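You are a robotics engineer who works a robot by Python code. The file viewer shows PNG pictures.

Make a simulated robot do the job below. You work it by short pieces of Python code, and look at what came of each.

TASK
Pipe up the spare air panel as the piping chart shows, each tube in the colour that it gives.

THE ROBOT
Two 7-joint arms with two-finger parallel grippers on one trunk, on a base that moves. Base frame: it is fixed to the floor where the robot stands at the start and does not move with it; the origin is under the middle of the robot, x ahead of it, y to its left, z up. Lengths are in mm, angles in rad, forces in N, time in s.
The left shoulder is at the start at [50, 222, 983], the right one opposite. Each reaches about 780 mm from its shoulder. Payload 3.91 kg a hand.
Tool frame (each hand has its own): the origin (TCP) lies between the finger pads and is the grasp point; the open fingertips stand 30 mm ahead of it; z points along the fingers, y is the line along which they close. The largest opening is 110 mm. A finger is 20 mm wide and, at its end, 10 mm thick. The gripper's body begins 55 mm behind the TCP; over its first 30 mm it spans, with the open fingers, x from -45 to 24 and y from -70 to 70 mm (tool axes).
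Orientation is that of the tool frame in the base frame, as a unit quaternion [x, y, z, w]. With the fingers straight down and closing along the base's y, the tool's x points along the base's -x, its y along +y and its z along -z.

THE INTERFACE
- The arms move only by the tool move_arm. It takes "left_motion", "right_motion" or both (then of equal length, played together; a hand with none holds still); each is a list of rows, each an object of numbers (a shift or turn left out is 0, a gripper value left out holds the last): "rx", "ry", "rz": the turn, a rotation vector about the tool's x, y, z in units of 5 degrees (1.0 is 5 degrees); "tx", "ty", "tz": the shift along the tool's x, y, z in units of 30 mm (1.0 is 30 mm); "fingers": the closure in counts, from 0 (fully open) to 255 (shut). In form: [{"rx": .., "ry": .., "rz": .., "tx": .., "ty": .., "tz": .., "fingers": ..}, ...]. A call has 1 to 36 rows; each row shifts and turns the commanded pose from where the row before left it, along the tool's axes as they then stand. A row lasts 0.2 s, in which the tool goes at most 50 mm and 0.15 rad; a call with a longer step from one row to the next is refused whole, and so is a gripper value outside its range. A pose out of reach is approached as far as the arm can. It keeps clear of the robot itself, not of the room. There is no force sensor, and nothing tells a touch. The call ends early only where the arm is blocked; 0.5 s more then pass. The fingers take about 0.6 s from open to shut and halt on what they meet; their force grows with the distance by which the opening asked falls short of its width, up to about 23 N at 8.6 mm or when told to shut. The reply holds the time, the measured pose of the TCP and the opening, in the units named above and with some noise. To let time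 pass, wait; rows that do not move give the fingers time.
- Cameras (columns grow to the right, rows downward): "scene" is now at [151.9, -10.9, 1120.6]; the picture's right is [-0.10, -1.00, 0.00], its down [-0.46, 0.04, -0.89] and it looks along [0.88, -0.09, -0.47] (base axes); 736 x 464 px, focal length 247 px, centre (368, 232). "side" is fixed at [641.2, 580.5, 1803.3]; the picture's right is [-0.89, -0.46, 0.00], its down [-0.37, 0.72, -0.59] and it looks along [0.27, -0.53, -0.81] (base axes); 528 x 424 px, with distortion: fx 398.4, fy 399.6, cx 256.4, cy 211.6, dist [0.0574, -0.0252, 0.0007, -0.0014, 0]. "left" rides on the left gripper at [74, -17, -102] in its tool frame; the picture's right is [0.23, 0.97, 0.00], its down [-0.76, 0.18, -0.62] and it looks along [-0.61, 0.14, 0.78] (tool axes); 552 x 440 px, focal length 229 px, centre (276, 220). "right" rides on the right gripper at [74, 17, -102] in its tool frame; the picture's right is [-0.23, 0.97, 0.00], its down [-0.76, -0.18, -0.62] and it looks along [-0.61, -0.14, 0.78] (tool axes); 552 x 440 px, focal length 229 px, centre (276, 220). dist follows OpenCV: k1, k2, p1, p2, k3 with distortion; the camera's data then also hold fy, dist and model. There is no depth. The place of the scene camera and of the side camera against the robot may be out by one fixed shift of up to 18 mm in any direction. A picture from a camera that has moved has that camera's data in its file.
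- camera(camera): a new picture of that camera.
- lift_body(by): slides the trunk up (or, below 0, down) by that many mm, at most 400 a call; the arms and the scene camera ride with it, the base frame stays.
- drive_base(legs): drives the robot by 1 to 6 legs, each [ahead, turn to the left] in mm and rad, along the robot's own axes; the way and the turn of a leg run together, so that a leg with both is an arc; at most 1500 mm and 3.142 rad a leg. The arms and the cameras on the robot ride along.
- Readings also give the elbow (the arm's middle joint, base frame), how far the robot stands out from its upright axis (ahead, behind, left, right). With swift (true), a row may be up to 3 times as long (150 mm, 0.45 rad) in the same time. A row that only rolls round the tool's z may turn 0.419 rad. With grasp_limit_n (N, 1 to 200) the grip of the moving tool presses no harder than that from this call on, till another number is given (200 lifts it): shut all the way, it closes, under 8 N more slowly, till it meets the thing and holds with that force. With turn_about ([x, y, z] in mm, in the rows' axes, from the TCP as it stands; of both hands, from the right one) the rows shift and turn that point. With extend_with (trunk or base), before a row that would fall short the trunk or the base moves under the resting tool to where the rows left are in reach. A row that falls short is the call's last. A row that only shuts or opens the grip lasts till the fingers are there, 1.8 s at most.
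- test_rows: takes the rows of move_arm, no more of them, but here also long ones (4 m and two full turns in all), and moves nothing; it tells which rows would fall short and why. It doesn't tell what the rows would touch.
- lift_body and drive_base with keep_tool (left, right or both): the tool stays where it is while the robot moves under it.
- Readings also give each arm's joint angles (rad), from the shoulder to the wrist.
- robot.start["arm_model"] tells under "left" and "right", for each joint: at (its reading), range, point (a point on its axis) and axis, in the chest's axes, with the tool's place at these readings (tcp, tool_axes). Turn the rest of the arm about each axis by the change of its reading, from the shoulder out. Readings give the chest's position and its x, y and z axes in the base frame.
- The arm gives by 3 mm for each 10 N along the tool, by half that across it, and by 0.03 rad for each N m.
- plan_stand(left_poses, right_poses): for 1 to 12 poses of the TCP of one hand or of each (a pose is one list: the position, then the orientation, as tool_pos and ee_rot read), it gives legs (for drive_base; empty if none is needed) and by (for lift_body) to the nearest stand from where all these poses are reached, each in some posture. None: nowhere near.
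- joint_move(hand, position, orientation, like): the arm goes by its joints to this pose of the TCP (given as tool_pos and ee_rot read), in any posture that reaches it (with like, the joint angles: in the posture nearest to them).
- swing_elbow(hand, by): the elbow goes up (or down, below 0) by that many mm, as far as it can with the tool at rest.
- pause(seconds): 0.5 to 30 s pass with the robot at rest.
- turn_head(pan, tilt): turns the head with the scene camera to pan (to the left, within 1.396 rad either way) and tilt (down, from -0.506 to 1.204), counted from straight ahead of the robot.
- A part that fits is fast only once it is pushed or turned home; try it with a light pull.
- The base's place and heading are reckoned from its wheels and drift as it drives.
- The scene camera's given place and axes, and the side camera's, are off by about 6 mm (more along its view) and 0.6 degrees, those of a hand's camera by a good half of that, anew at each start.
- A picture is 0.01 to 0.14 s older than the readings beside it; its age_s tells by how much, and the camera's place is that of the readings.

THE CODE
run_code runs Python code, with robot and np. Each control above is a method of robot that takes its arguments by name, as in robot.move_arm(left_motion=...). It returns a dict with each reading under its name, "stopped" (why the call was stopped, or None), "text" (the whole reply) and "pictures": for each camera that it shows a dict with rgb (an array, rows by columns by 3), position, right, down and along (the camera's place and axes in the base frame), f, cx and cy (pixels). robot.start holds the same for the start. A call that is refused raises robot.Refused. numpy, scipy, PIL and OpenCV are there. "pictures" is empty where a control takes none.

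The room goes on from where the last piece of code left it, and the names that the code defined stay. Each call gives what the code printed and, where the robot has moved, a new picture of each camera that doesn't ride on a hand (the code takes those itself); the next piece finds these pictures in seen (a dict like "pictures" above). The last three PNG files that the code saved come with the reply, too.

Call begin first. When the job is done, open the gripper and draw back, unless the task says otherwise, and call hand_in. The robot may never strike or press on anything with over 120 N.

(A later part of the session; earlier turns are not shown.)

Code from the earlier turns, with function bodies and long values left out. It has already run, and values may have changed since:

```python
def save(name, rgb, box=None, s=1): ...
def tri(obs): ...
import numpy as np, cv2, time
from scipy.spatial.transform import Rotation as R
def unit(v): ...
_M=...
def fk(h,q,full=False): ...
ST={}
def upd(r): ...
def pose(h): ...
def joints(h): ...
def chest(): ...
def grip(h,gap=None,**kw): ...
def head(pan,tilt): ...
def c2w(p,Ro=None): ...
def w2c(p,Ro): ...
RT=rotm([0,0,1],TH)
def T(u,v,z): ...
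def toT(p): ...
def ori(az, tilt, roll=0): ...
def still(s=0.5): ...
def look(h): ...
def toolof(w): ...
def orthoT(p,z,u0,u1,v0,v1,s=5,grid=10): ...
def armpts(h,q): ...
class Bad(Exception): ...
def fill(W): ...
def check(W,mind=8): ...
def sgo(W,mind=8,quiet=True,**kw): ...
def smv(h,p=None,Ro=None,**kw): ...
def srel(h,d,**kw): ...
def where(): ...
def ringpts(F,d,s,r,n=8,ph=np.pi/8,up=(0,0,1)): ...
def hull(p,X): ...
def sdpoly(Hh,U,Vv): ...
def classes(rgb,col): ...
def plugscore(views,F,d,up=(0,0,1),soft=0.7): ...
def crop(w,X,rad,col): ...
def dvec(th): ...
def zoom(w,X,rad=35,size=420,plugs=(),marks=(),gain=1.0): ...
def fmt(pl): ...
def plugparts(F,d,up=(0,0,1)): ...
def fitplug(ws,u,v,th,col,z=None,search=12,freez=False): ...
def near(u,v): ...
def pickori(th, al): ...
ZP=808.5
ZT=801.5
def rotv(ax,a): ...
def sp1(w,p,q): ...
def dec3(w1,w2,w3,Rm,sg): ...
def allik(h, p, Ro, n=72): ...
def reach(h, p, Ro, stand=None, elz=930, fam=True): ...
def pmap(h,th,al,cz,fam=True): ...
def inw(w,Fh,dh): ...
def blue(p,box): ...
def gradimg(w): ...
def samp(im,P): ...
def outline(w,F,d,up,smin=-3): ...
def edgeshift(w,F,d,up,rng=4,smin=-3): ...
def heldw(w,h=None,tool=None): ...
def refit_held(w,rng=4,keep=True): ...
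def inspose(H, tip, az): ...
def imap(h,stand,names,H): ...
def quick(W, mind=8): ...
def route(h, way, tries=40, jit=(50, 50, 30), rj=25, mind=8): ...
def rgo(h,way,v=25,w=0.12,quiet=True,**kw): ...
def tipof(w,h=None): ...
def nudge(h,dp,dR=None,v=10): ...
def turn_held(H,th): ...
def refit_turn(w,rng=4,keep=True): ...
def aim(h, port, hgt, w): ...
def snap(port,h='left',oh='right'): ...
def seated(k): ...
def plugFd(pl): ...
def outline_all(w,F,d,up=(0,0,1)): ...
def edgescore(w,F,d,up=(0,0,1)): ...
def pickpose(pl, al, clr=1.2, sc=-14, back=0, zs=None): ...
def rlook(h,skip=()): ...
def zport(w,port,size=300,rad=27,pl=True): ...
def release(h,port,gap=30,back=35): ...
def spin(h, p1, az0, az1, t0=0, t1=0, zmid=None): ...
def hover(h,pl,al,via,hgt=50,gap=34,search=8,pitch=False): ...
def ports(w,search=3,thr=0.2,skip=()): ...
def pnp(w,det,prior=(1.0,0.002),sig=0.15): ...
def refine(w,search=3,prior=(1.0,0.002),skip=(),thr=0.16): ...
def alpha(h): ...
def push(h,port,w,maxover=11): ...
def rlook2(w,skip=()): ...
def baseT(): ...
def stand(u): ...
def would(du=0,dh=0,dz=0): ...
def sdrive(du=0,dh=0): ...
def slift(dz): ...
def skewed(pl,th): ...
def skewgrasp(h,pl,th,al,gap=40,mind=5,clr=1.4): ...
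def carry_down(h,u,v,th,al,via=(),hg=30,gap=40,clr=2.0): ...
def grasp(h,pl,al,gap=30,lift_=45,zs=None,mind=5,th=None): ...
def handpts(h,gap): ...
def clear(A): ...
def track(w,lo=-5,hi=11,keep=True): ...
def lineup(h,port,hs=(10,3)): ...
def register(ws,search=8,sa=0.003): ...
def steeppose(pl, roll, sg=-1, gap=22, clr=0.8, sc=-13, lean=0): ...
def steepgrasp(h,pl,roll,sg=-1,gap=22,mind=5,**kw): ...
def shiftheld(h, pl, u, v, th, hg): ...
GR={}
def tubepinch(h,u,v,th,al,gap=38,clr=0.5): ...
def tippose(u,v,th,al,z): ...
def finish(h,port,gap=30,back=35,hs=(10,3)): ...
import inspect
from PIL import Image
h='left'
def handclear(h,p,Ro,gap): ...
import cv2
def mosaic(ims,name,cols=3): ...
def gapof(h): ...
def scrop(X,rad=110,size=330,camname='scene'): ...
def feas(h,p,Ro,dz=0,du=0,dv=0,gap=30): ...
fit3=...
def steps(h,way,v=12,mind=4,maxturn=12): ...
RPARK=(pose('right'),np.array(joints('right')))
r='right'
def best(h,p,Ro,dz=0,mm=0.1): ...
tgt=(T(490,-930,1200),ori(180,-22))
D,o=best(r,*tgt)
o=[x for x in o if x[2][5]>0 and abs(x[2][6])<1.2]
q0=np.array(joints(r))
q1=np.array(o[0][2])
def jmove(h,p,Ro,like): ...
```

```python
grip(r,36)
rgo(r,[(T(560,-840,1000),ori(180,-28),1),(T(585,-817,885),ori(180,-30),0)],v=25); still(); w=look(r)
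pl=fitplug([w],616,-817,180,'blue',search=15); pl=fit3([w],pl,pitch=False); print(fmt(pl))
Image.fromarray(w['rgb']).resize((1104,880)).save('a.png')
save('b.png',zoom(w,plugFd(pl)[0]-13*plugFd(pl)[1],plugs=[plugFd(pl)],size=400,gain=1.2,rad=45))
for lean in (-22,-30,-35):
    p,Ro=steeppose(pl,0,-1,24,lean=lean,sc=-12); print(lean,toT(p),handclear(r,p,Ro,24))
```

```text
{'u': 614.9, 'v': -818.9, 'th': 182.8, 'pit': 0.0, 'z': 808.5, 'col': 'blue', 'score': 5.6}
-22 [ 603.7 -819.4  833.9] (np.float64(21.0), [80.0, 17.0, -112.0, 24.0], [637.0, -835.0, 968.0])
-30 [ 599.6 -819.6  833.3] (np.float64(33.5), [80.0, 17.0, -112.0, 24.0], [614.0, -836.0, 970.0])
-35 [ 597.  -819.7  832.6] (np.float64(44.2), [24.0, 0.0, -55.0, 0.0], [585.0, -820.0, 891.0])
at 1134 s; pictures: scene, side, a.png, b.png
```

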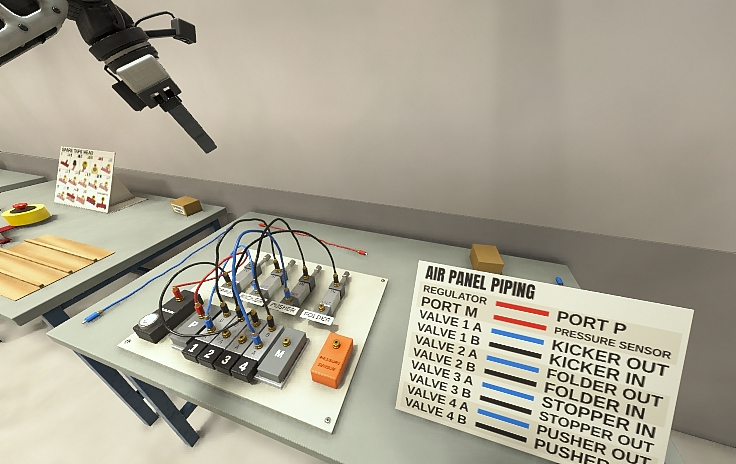

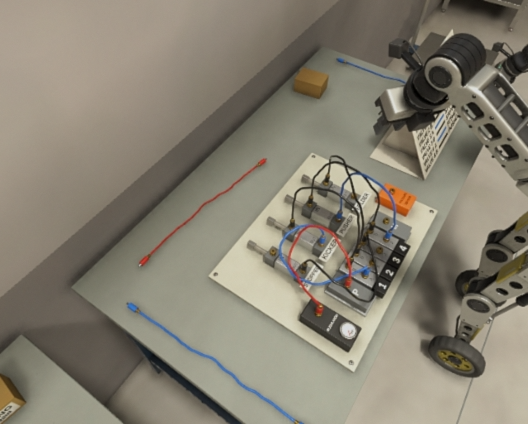

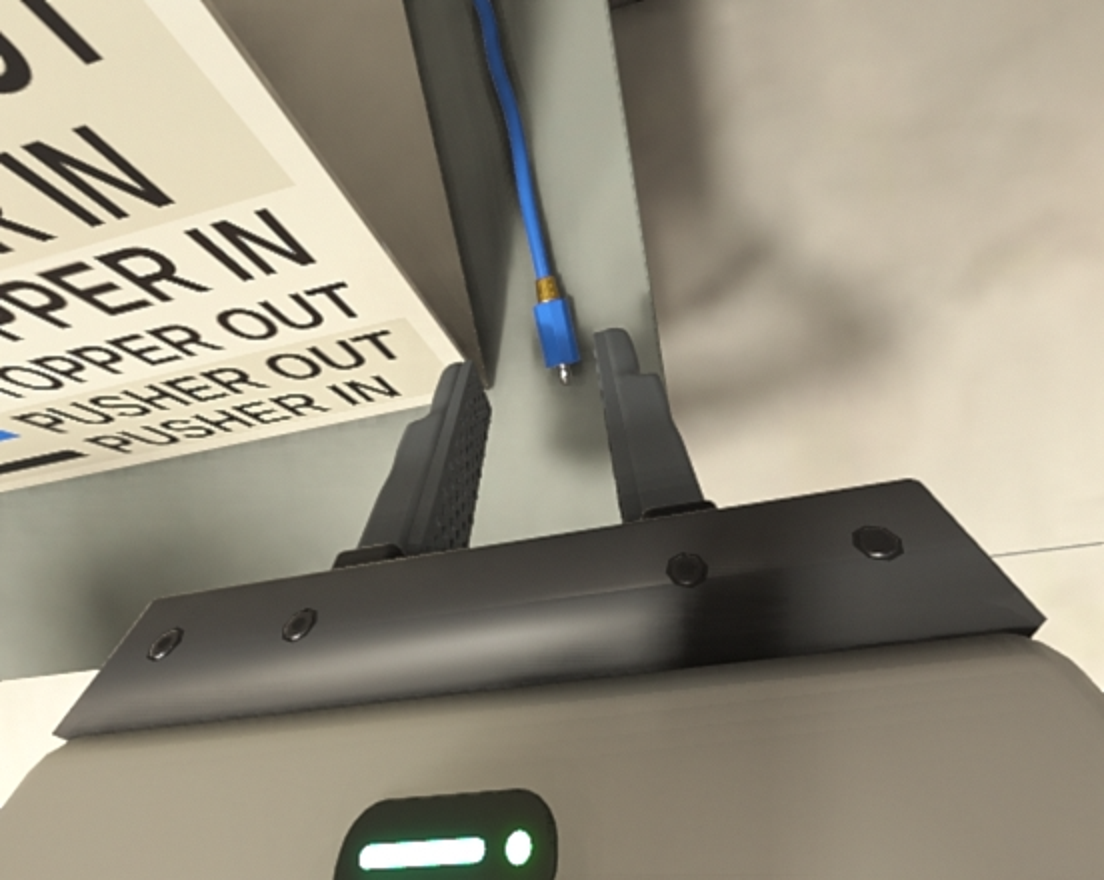

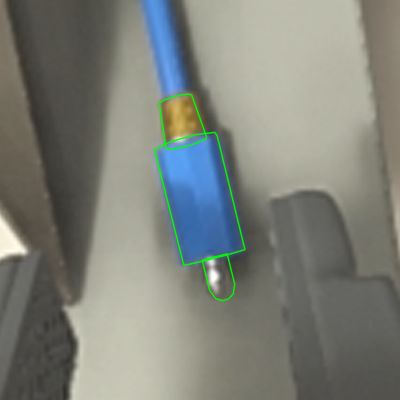

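```python
kw=dict(lean=-29,sc=-16,clr=1.3)
pl,im1=steepgrasp(r,pl,0,sg=-1,gap=24,**kw); GR[r]=pose(r); print(fmt(pl)); plR=pl
ims=[im1]
if 11<ST['right_finger_gap']<17:
    nudge(r,RT@np.array([-5,0,30.]),v=8); still(); w=look(r); ims.append(zoom(w,toolof(w)[0]+toolof(w)[1]@[0,0,24],size=300,rad=40,gain=1.2)); print(ST['right_finger_gap'])
mosaic(ims,'a.png',cols=2)
```

```text
gap 13.5 tcp z 834.6 want 833.9
{'u': 615.1, 'v': -819.2, 'th': 181.7, 'pit': 0.0, 'z': 808.5, 'col': 'blue', 'score': 5.6}
13.5
at 1141 s; pictures: scene, side, a.png
```

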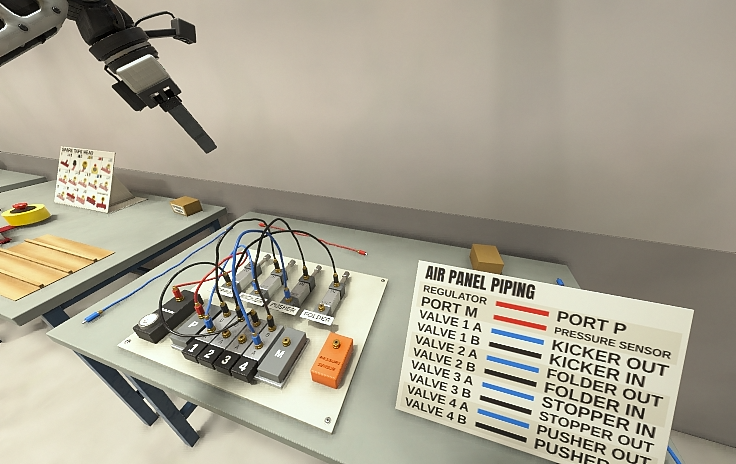

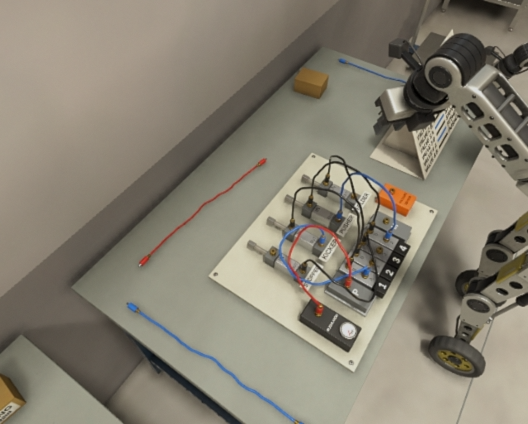

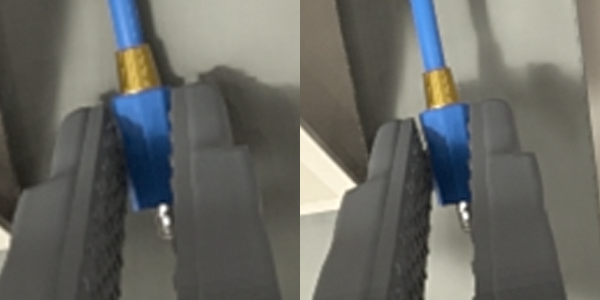

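```python
head(-0.6,0.5)
rgo(r,[(T(590,-822,950),ori(180,-22),0),(T(590,-822,1100),ori(180,-8),0),(T(585,-822,1230),ori(180,5),0)],v=14); still(); print(ST['right_finger_gap'])
w=look(r); Image.fromarray(w['rgb']).resize((828,660)).save('a.png')
```

```text
13.5
at 1149 s; pictures: scene, side, a.png
```

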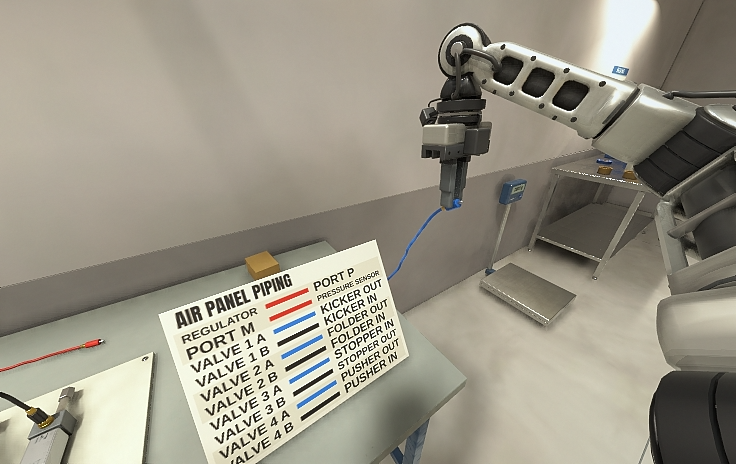

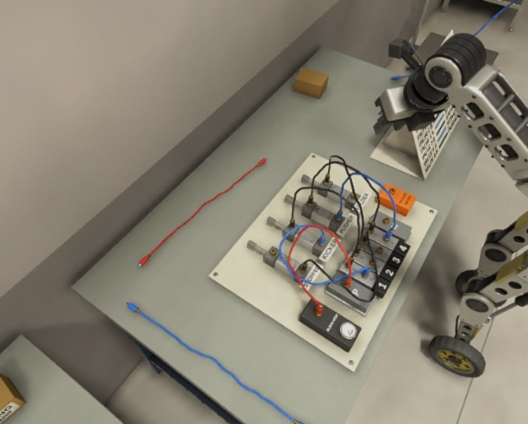

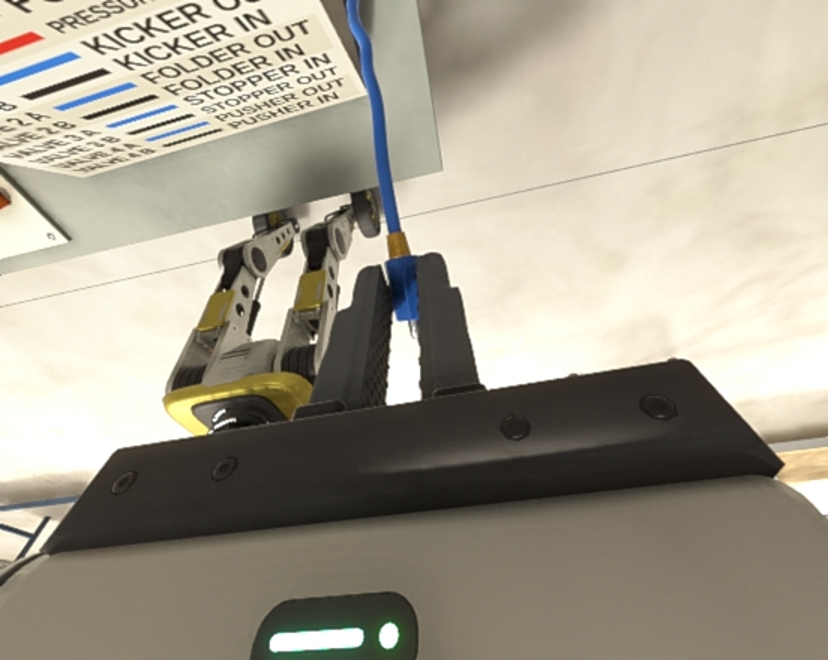

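```python
rgo(r,[(T(585,-824,1300),ori(180,12),0),(T(575,-826,1350),ori(180,16),0)],v=8); still(1.0)
rgo(r,[(T(560,-828,1385),ori(180,18),0)],v=5); still(1.5)
rgo(r,[(T(490,-828,1385),ori(180,18),0)],v=6); still(2.0); print(ST['right_finger_gap'])
w=look(r); Image.fromarray(w['rgb']).resize((828,660)).save('a.png'); where()
```

```text
Traceback (most recent call last):
  File "code183", line 1, in <module>
    rgo(r,[(T(585,-824,1300),ori(180,12),0),(T(575,-826,1350),ori(180,16),0)],v=8); still(1.0)
    ~~~^^^^^^^^^^^^^^^^^^^^^^^^^^^^^^^^^^^^^^^^^^^^^^^^^^^^^^^^^^^^^^^^^^^^^^^^^^^
  File "code37", line 22, in rgo
    W=route(h,way,**kw)
  File "code37", line 20, in route
    raise Bad('no route: '+last)
Bad: no route: right hand would fall short: row 2 (row 2: joint 3, 6 at its end (1 is at the shoulder); short by 43.0 mm and 0.07 rad; another posture of the arm reaches the last pose; with extend_with the robot looks for a place from which the rows are in reach)
at 1149 s; pictures: scene, side
```

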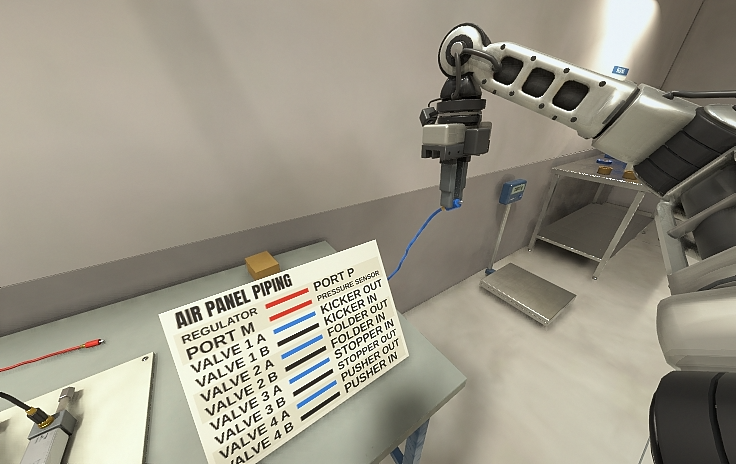

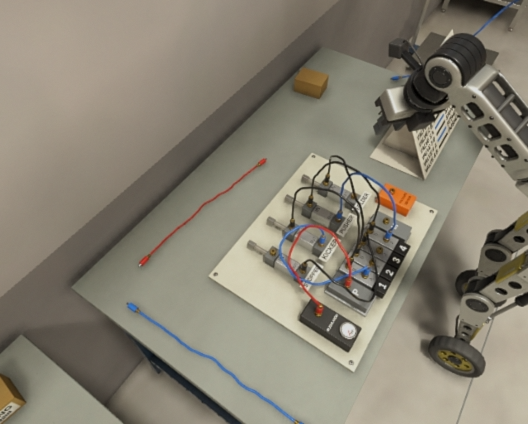

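```python
def hangpose(uh,vh,hd,tl,z,off=110): return T(uh+off*np.cos(np.radians(hd)),vh+off*np.sin(np.radians(hd)),z),ori(hd,tl)
for tl in (-15,-25,-35):
    way=[(T(580,-824,1300),ori(180,tl/2),0),(T(560,-826,1345),ori(180,tl),0),hangpose(530,-826,180,tl,1350)+(0,),hangpose(530,-650,195,tl,1350)+(0,),hangpose(530,-450,235,tl,1350)+(0,),hangpose(530,-290,265,tl,1350)+(0,)]
    for n in range(1,len(way)+1):
        try: route(r,way[:n],tries=1)
        except Bad as e: print(tl,n,str(e)[:170]); break
    else: print(tl,'ok')
```

```text
-15 3 no route: right hand would fall short: row 3 (row 3: joint 1, 6 at its end (1 is at the shoulder); short by 114.0 mm and 0.0 rad; another posture of the arm reaches the l
-25 3 no route: right hand would fall short: row 3 (row 3: joint 1, 6 at its end (1 is at the shoulder); short by 97.0 mm and 0.0 rad; another posture of the arm reaches the la
-35 3 no route: right hand would fall short: row 3 (row 3: joint 6 at its end (1 is at the shoulder); short by 74.0 mm and 0.0 rad; another posture of the arm reaches the last
at 1149 s; pictures: scene, side
```

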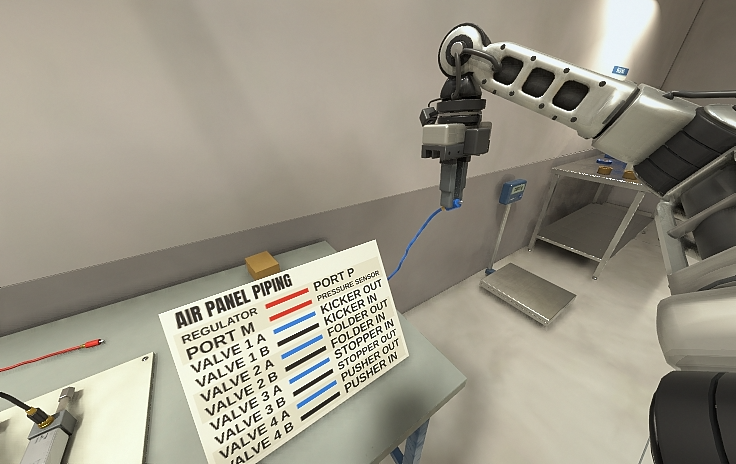

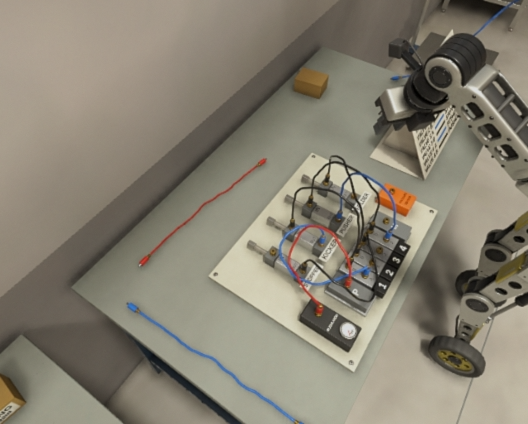

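```python
rgo(r,[(T(582,-824,1295),ori(180,-8),0),(T(570,-826,1335),ori(180,-15),0)],v=8); still(1.0)
rgo(r,[(T(560,-828,1360),ori(180,-18),0)],v=5); still(1.5); print(ST['right_finger_gap'])
rgo(h,[(T(740,40,1290),ori(140,-25),0)],v=20)
where()
```

```text
13.5
left [ 738.5   40.4 1291.7] z [0.32, -0.27, -0.91] x [0.7, -0.58, 0.42] gap 29.7 q [2.07, 0.93, -1.59, 0.83, -1.3, 1.74, -0.71] elbow [ 426.2   42.6 1331.4]
right [ 561.3 -825.7 1361.1] z [0.3, 0.01, -0.95] x [0.95, 0.0, 0.3] gap 13.5 q [2.69, 1.23, -1.88, 1.58, -1.28, 2.02, 0.37] elbow [ 306.4 -900.3 1342.3]
at 1158 s; pictures: scene, side
```

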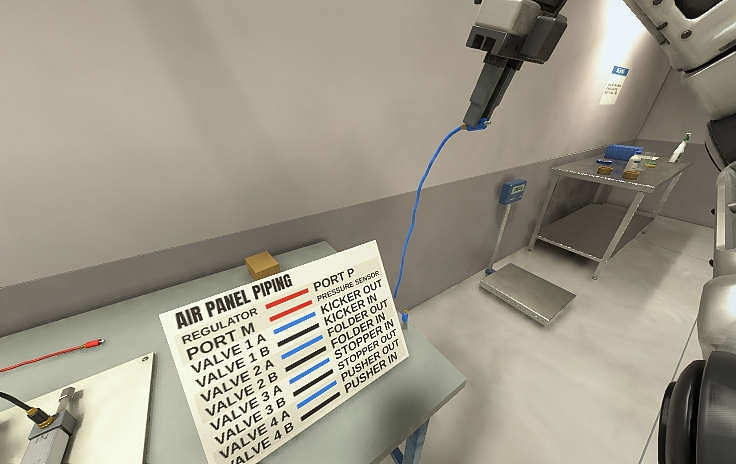

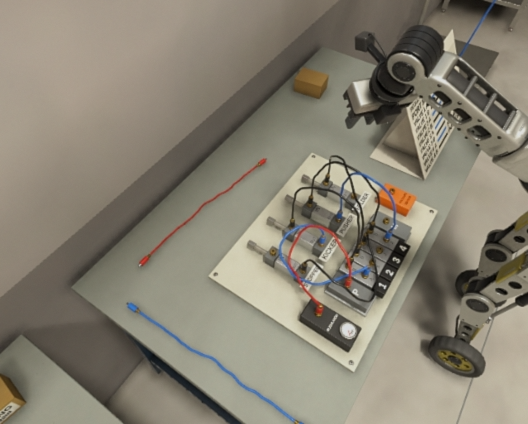

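```python
def rayT(pic,x,y):
    o=np.array(pic['position'],float); d=unit(np.array(pic['along'])+(x-pic['cx'])/pic['f']*np.array(pic['right'])+(y-pic['cy'])/pic['f']*np.array(pic['down']))
    return toT(o),toT(o+d)-toT(o)
def onv(pic,x,y,v): o,d=rayT(pic,x,y); return o+d*(v-o[1])/d[1]
def onu(pic,x,y,u): o,d=rayT(pic,x,y); return o+d*(u-o[0])/d[0]
print(onv(seen['scene'],405,319,-826),onv(seen['scene'],477,125,-826))
print(would(-150))
sdrive(-150); still(2.0); where()
w=look(r); Image.fromarray(w['rgb']).resize((828,660)).save('a.png')
```

```text
[ 671.1 -826.   840.9] [ 567.7 -826.  1338.5]
{}
base [4.7, -411.1, -0.137] None stands [581.0, 293.0, 544.0, 557.0]
stand [57.797, -402.827, 0.0] {}
left [ 592.6   39.2 1292.7] z [0.32, -0.27, -0.91] x [0.69, -0.59, 0.42] gap 29.7 q [2.07, 0.94, -1.58, 0.83, -1.3, 1.74, -0.71] elbow [ 278.9   43.6 1330.1]
right [ 411.7 -827.1 1361.2] z [0.31, 0.0, -0.95] x [0.95, 0.0, 0.31] gap 13.5 q [2.69, 1.23, -1.88, 1.58, -1.29, 2.02, 0.37] elbow [ 159.2 -901.9 1341.9]
at 1164 s; pictures: scene, side, a.png
```

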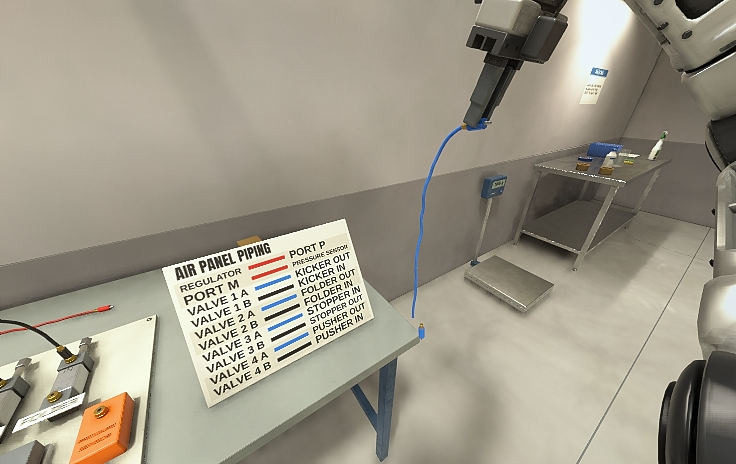

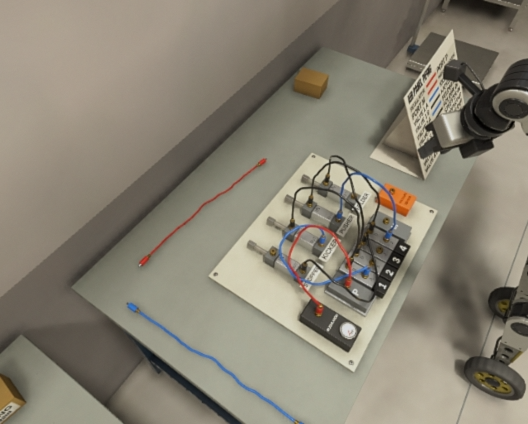

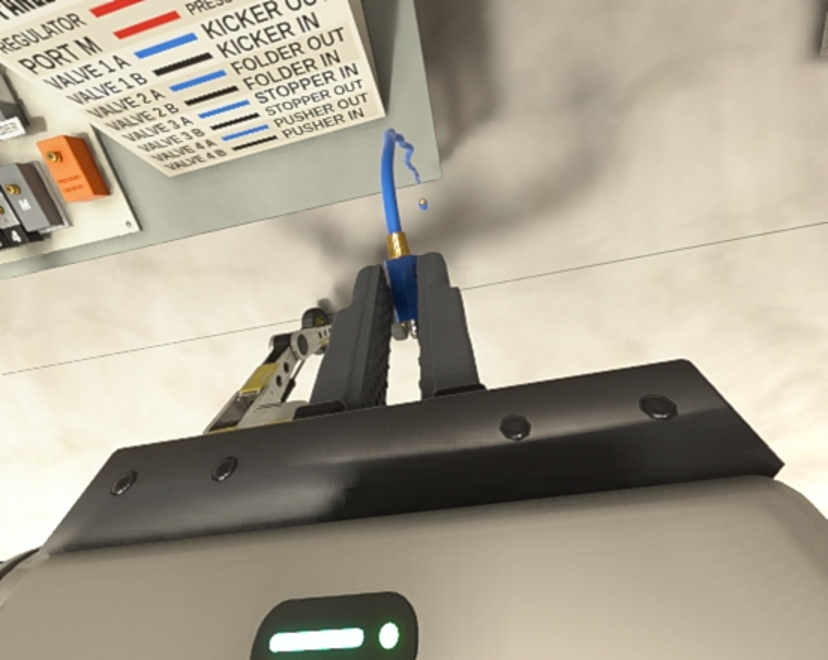

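```python
ims=[]
for i in range(4):
    pic=robot.camera(camera='scene')['pictures']['scene']
    ims.append(cv2.resize(pic['rgb'][260:380,360:480],(360,360),interpolation=cv2.INTER_CUBIC))
    robot.pause(seconds=0.5)
a=cv2.resize(seen['scene']['rgb'][260:380,360:480],(360,360),interpolation=cv2.INTER_CUBIC)
mosaic([a]+ims,'a.png',cols=5)
```

```text
at 1169 s; pictures: scene, side, a.png
```

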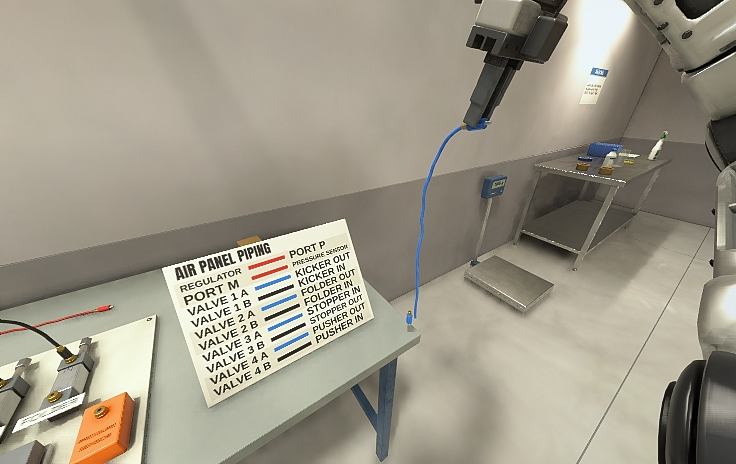

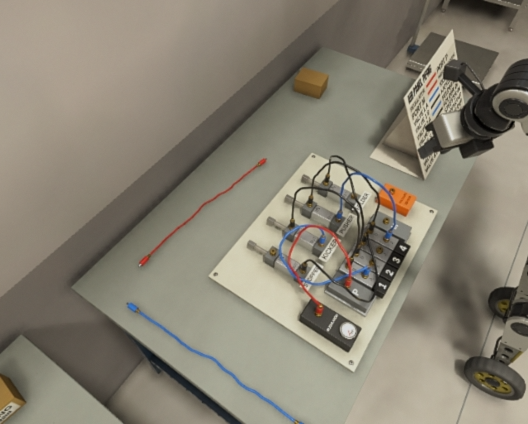

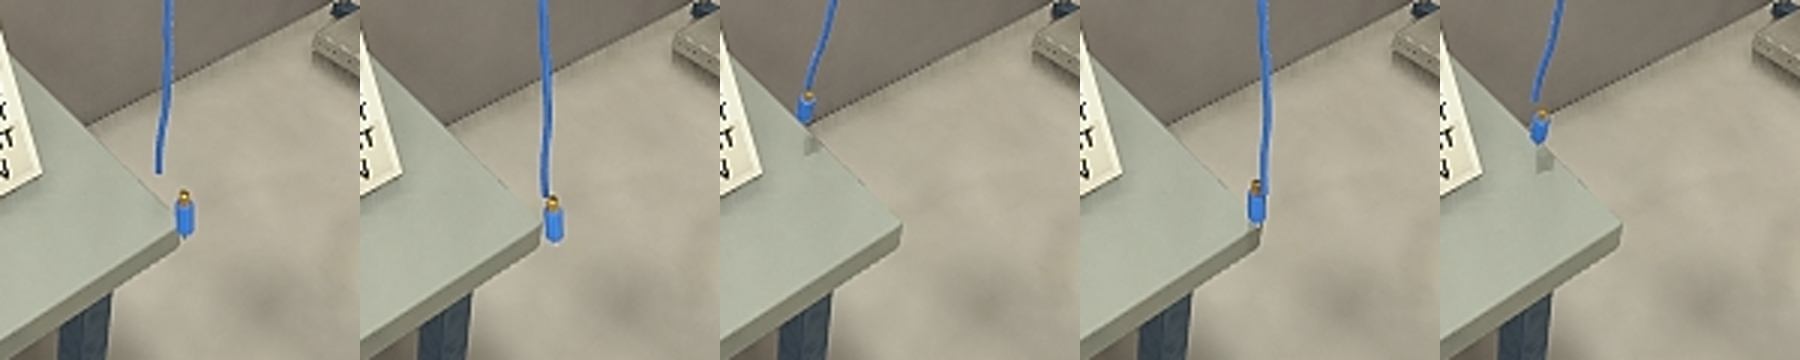

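```python
robot.pause(seconds=25)
def swingpics(box,n=5,dt=0.5):
    ims=[]
    for i in range(n):
        pic=robot.camera(camera='scene')['pictures']['scene']
        ims.append(cv2.resize(pic['rgb'][box[1]:box[3],box[0]:box[2]],(300,300),interpolation=cv2.INTER_CUBIC)); upd(robot.pause(seconds=dt))
    mosaic(ims,'a.png',cols=n)
swingpics((360,260,480,380))
for tl in (-18,-25):
    way=[hangpose(515,-826,180,tl,1365,103)+(0,),hangpose(515,-650,200,tl,1365,103)+(0,),hangpose(515,-450,240,tl,1365,103)+(0,),hangpose(535,-290,268,tl,1365,103)+(0,),(T(535,-520,1200),ori(270,-20),0),(T(532,-700,1000),ori(270,-25),0),(T(530,-800,850),ori(270,-29),0)]
    for n in range(1,len(way)+1):
        try: route(r,way[:n],tries=1)
        except Bad as e: print(tl,n,str(e)[:170]); break
    else: print(tl,'ok')
```

```text
-18 ok
-25 ok
at 1198 s; pictures: scene, side, a.png
```

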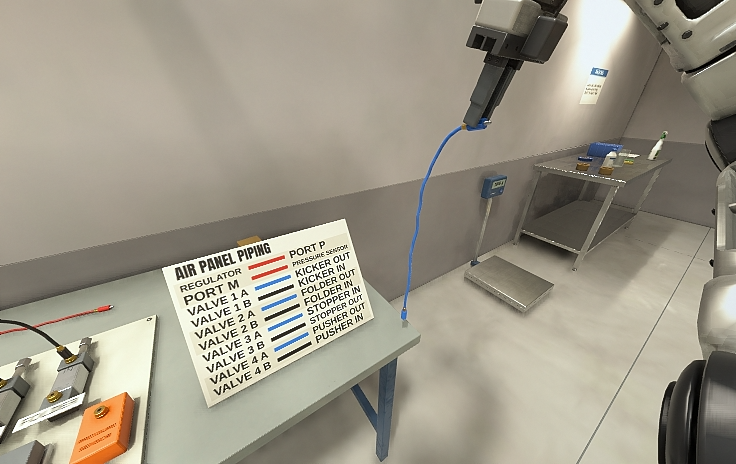

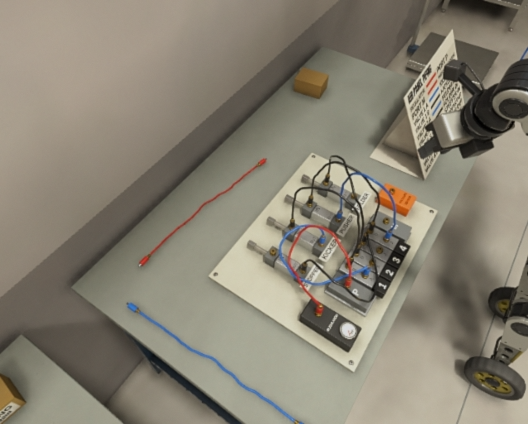

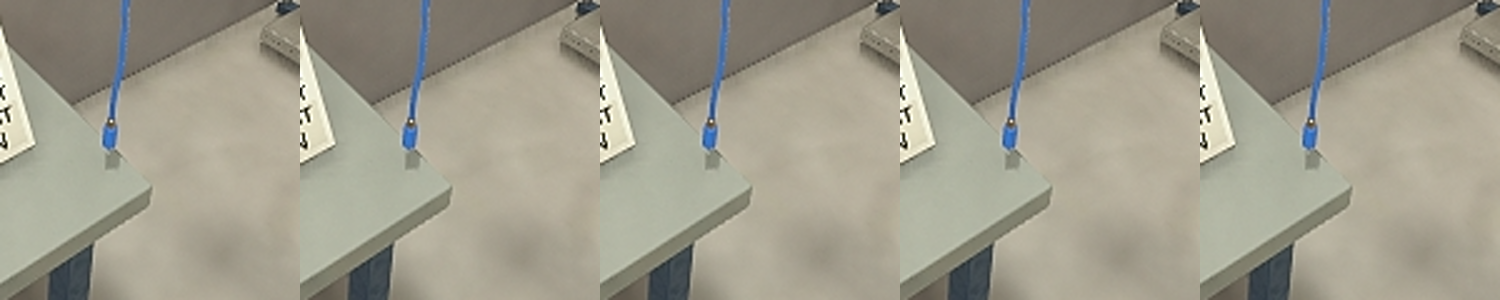

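```python
w=look(r)
X=onv(seen['scene'],404,315,-827); print(X)
off=float(np.clip(X[0]-toT(pose(r)[0])[0],90,150)); print('off',off)
head(-0.2,0.5)
tl=-20
rgo(r,[hangpose(515,-826,180,tl,1372,off)+(0,)],v=4); still(1)
way=[hangpose(515,-650,200,tl,1372,off)+(0,),hangpose(515,-480,238,tl,1372,off)+(0,),hangpose(530,-330,266,tl,1372,off)+(0,)]
rgo(r,way,v=7,w=0.03); upd(robot.pause(seconds=8)); where()
w=look(r); Image.fromarray(w['rgb']).resize((828,660)).save('a.png')
```

```text
[ 528.6 -827.   851.1]
off 116.95794954637228
left [ 592.6   39.3 1292.7] z [0.32, -0.27, -0.91] x [0.69, -0.59, 0.42] gap 29.7 q [2.07, 0.94, -1.58, 0.83, -1.3, 1.74, -0.71] elbow [ 278.9   43.5 1329.8]
right [ 522.6 -447.8 1369.9] z [0.02, 0.35, -0.94] x [0.07, 0.94, 0.35] gap 13.5 q [2.26, 0.28, -1.65, 1.03, -0.82, 1.71, -0.6] elbow [ 329.7 -694.2 1423. ]
at 1224 s; pictures: scene, side, a.png
```

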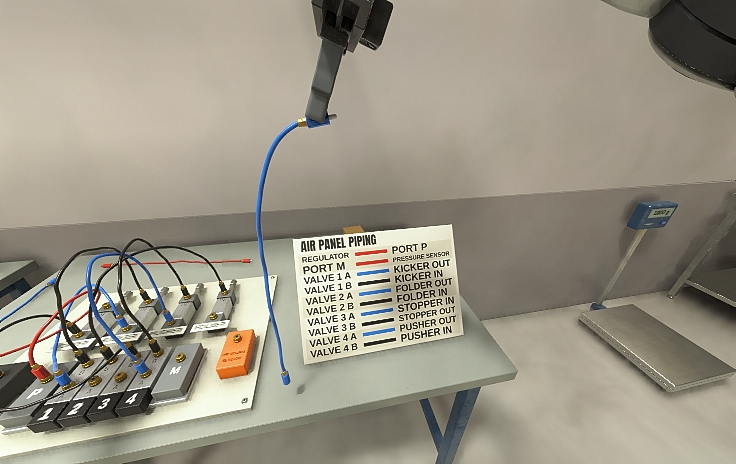

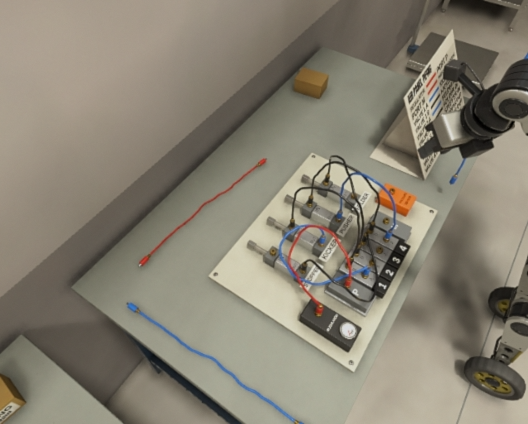

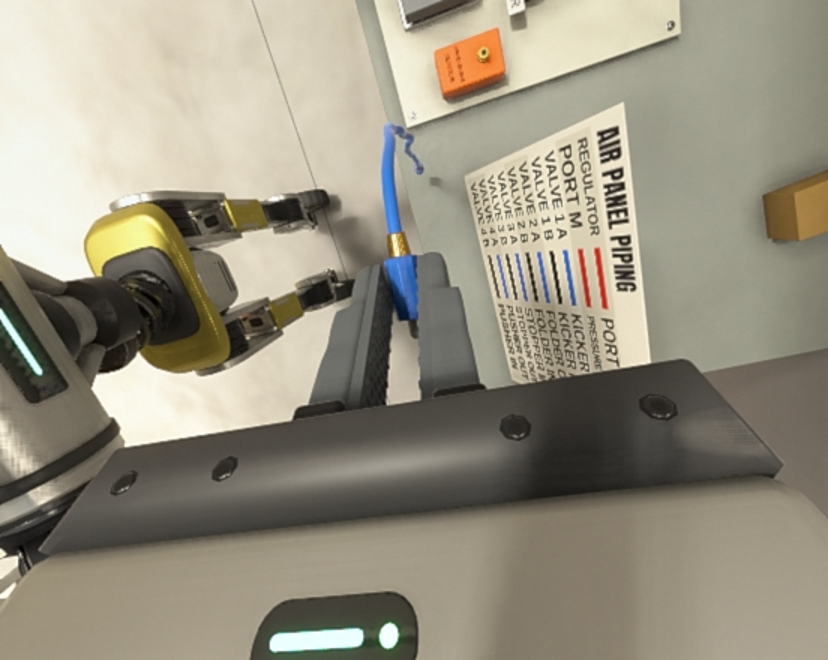

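```python
X=toT(np.ravel(tri([(seen['scene'],286,378),(seen['side'],453,181)])[0] if isinstance(tri([(seen['scene'],286,378),(seen['side'],453,181)]),tuple) else tri([(seen['scene'],286,378),(seen['side'],453,181)]))); print(X)
t0=toT(pose(r)[0]); du=np.clip(545-X[0],-10,30); dv=np.clip(-295-X[1],-10,45); print(du,dv)
rgo(r,[(T(t0[0]+du,t0[1]+dv,1368),ori(268,-20),0)],v=3,w=0.03); upd(robot.pause(seconds=3))
rgo(r,[(T(t0[0]+du,t0[1]+dv-10,1330),ori(268,-20),0),(T(t0[0]+du,t0[1]+dv-50,1285),ori(269,-20),0),(T(535,-550,1200),ori(270,-20),0)],v=7); still()
print(ST['right_finger_gap'])
```

```text
[ 525.1 -329.7  882.2]
19.8997312854425 34.66437822579314
13.5
at 1238 s; pictures: scene, side
```

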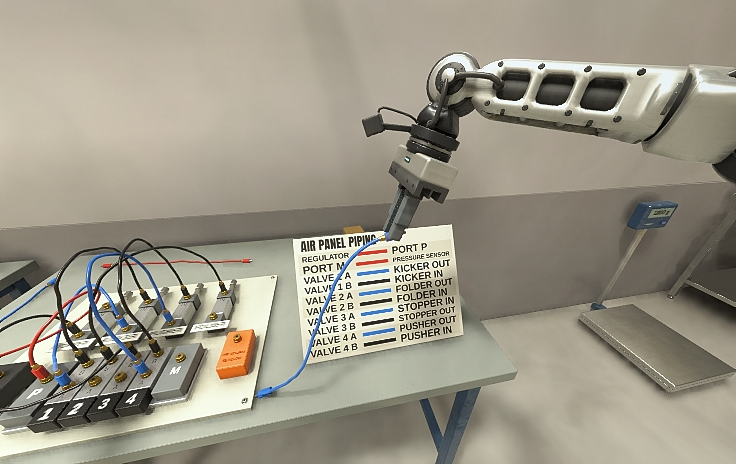

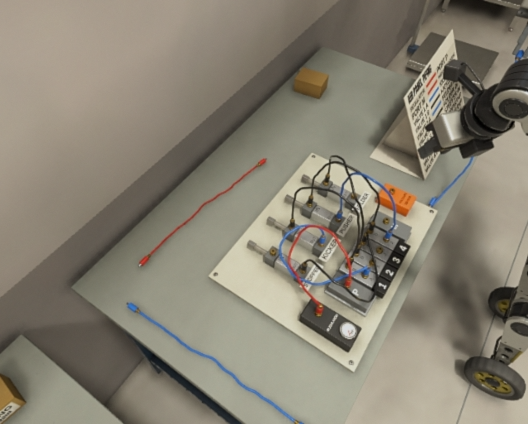

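```python
head(-0.5,0.6)
rgo(r,[(T(535,-660,1090),ori(270,-22),0),(T(534,-750,960),ori(271,-26),0),shiftheld(r,plR,534,-798,272,40)+(0,)],v=10); still(); w=look(r)
Image.fromarray(w['rgb']).resize((828,660)).save('a.png'); print(toT(toolof(w)[0]),ST['right_finger_gap'])
```

```text
[ 535.4 -808.6  873.2] 13.5
at 1250 s; pictures: scene, side, a.png
```

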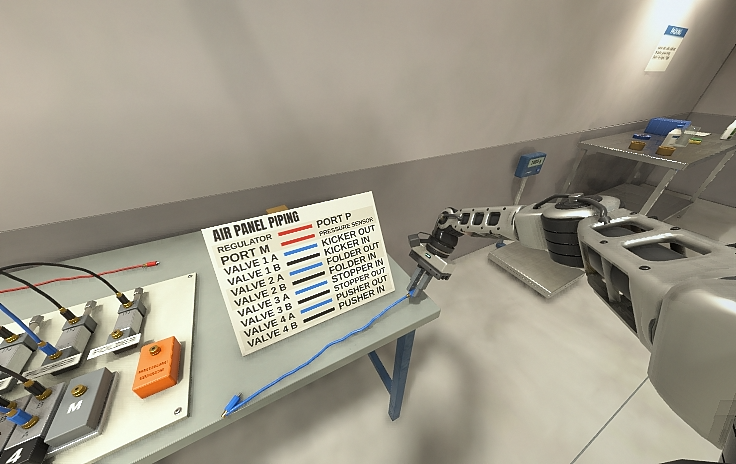

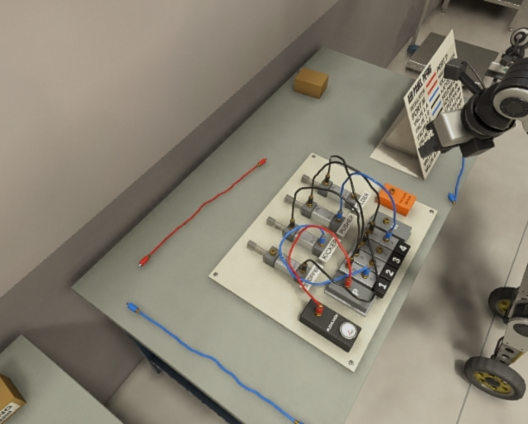

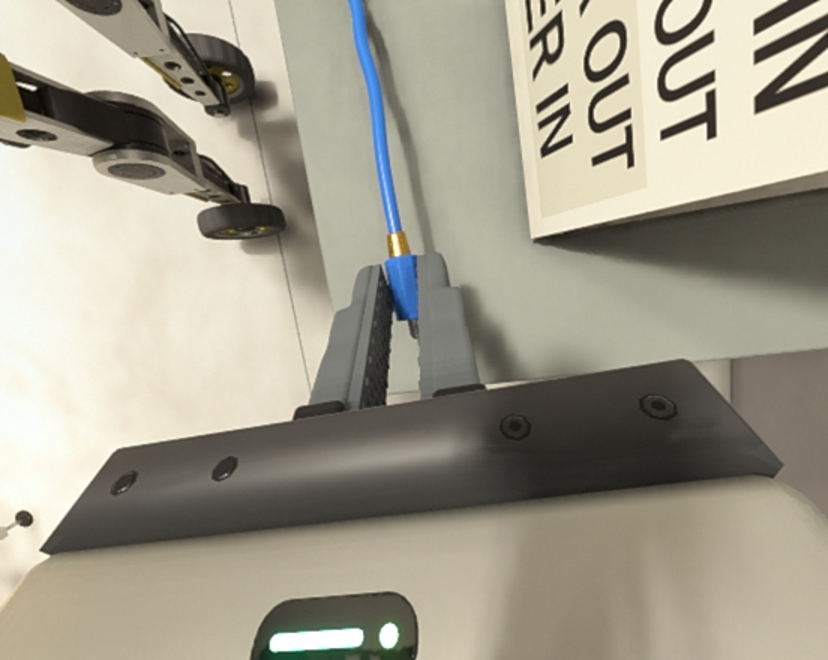

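```python
pt,Rt=shiftheld(r,plR,538,-800,268,3)
nudge(r,pt-toolof(w)[0],Rt@toolof(w)[1].T,v=6); still()
head(-0.2,0.6)
rgo(h,[(T(560,-150,1200),ori(70,0),1),(T(510,-320,1010),ori(10,0),0)],v=22,w=0.14); grip(h,70); still(); w=look(h); where()
Image.fromarray(w['rgb']).resize((828,660)).save('a.png')
save('b.png',orthoT(w,ZP-3,460,640,-440,-240,4,10))
```

```text
left [ 511.5 -320.5 1010.4] z [0.0, 0.0, -1.0] x [-0.98, -0.17, -0.0] gap 69.7 q [1.58, 0.48, -1.72, 1.64, -1.57, 1.43, -1.79] elbow [ 383.5  -70.3 1239.7]
right [ 538.8 -810.2  839. ] z [0.01, 0.48, -0.88] x [0.02, 0.88, 0.48] gap 13.5 q [1.14, 0.83, -1.77, 0.69, -0.8, 1.17, -1.98] elbow [ 296.7 -834.9 1151.1]
at 1260 s; pictures: scene, side, a.png, b.png
```

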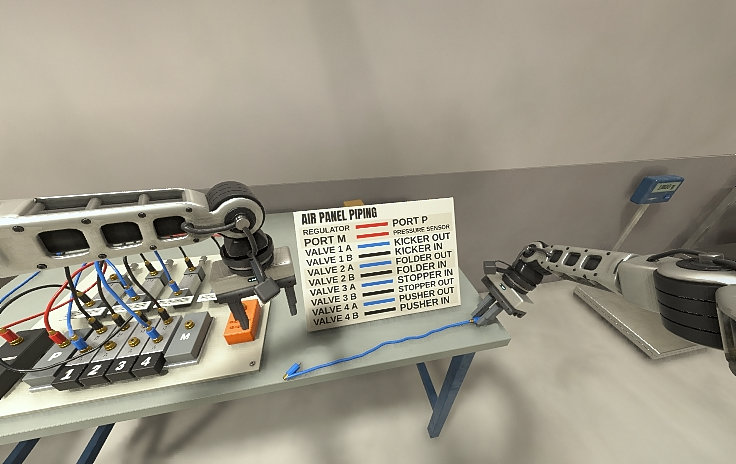

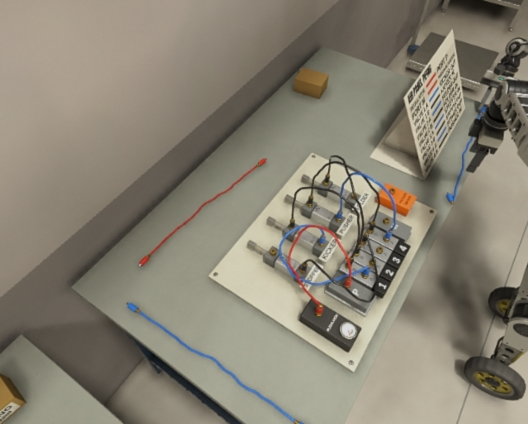

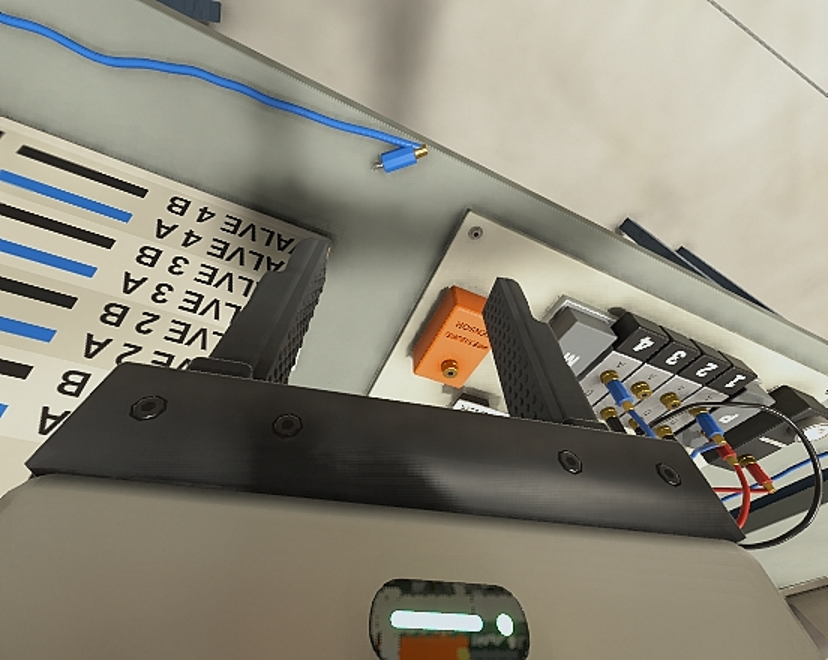

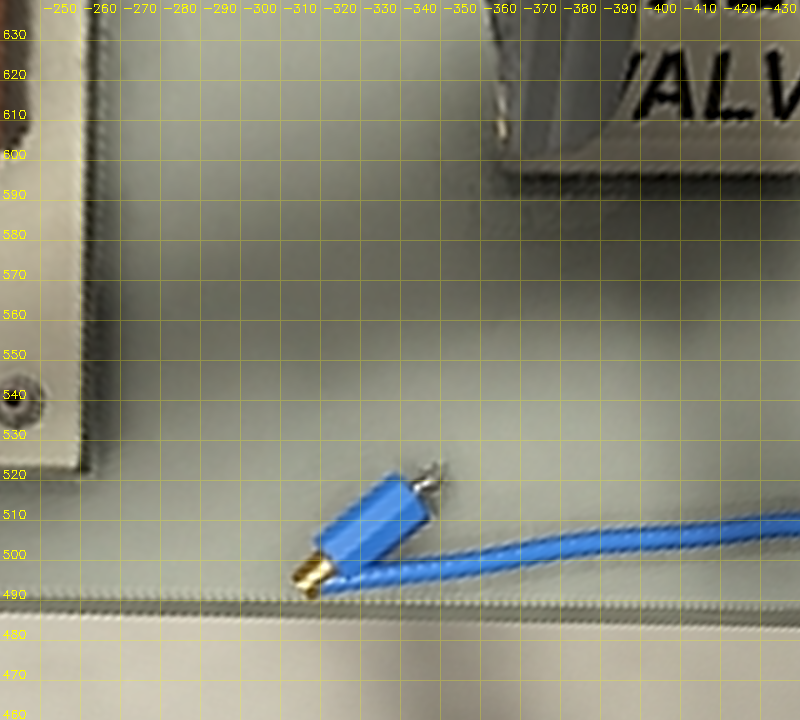

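```python
tp=dict(u=505,v=-390,th=94,z=ZT+3,col='blue')
p,Ro=steeppose(tp,0,-1,20,clr=0.8); grip(h,20)
rgo(h,[(p+[0,0,30],Ro,0)],v=18); still(); w=look(h)
im=orthoT(w,ZT+3.5,480,540,-420,-360,5,10)
a=im.astype(float); b=(a[...,2]-a[...,0]>50); rows=np.nonzero(b[:,130:170])[0]; ut=540-np.median(rows)/5; print('tube u',ut,len(rows))
tp['u']=ut; p,Ro=steeppose(tp,0,-1,20,clr=0.8); off=pose(h)[0]-toolof(w)[0]
smv(h,p+off+[0,0,8],Ro,v=10,mind=4); still(); w=look(h); nudge(h,p-toolof(w)[0],v=3); still(); w1=look(h)
g=grip(h)[0]; still(); w2=look(h); print('gap',g,toT(toolof(w2)[0]),toT(p))
if 3<g<8:
    nudge(h,np.array([0,0,5.]),v=4); nudge(h,RT@np.array([36,0,0.]),v=5); still(); nudge(h,np.array([0,0,-4.]),v=3)
grip(h,24); nudge(h,RT@np.array([-10,0,70.]),v=14); rgo(h,[(T(515,-330,980),ori(60,0),0)],v=16); grip(h,70); still(); w=look(h)
save('b.png',orthoT(w,ZP-3,460,640,-460,-260,4,10))
```

```text
tube u 503.6 1045
gap 5.8 [ 504.  -391.   832.7] [ 503.6 -390.   832.3]
at 1277 s; pictures: scene, side, b.png
```

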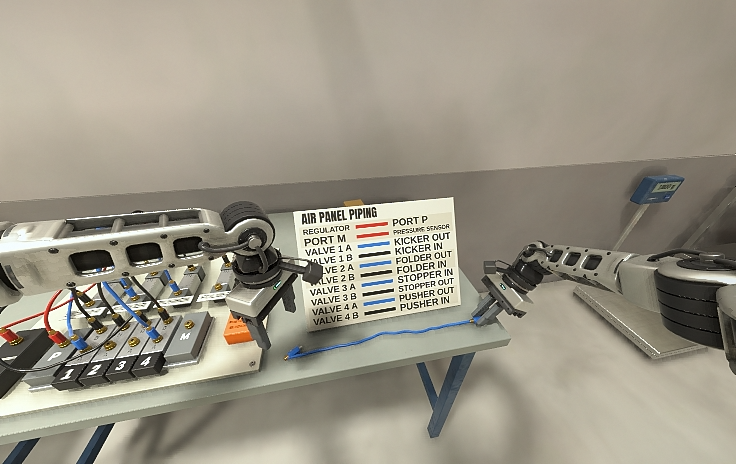

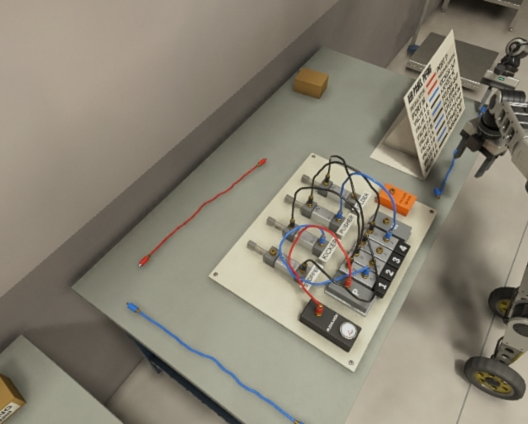

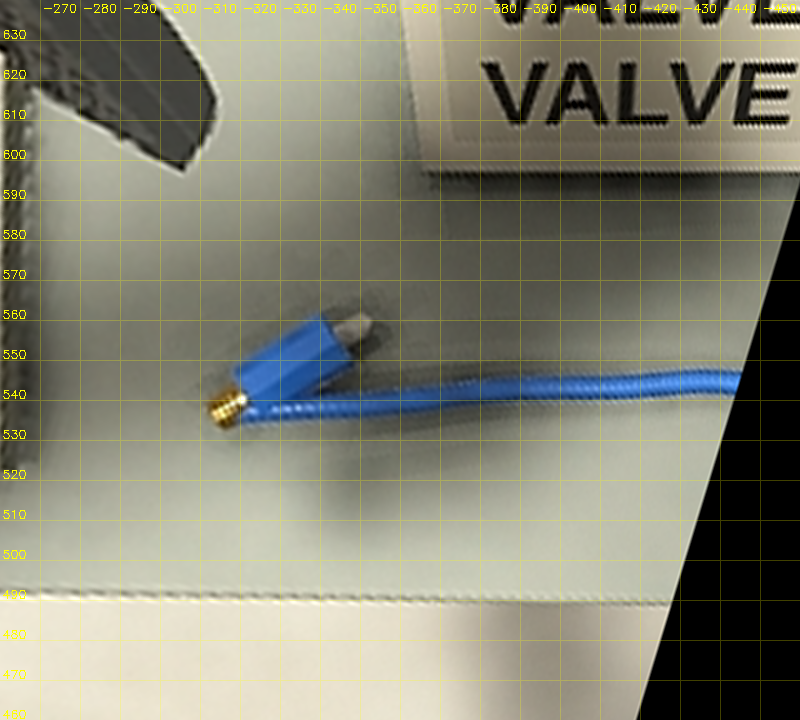

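```python
w=look(r); z=toolof(w)[0][2]; print(z); nudge(r,np.array([0,0,835.3-z]),v=3); grip(r,26); still(0.5)
nudge(r,RT@np.array([0,-25,45.]),v=12); still(); w=look(r)
plB=fitplug([w],538,-800,268,'blue',search=12); plB=fit3([w],plB,pitch=False); print(fmt(plB))
save('a.png',zoom(w,plugFd(plB)[0]-13*plugFd(plB)[1],plugs=[plugFd(plB)],size=400,gain=1.2,rad=60))
rgo(r,[(T(480,-880,1050),ori(250,-20),1),(T(420,-900,1220),ori(200,-30),0)],v=25)
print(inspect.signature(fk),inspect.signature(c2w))
f=fk(r,RPARK[1]); print([np.shape(x) for x in f])
pp,Rp=c2w(f[0],f[1]); print(toT(pp))
q0=np.array(joints(r)); print(q0.round(2)); print(min(min(clear(armpts(r,q0+(RPARK[1]-q0)*s)).values()) for s in np.linspace(0,1,21)))
```

```text
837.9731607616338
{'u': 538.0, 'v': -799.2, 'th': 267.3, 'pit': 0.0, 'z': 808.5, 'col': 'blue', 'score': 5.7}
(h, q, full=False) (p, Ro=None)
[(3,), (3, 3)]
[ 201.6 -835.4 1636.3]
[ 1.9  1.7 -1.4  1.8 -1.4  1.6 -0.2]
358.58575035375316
at 1284 s; pictures: scene, side, a.png
```

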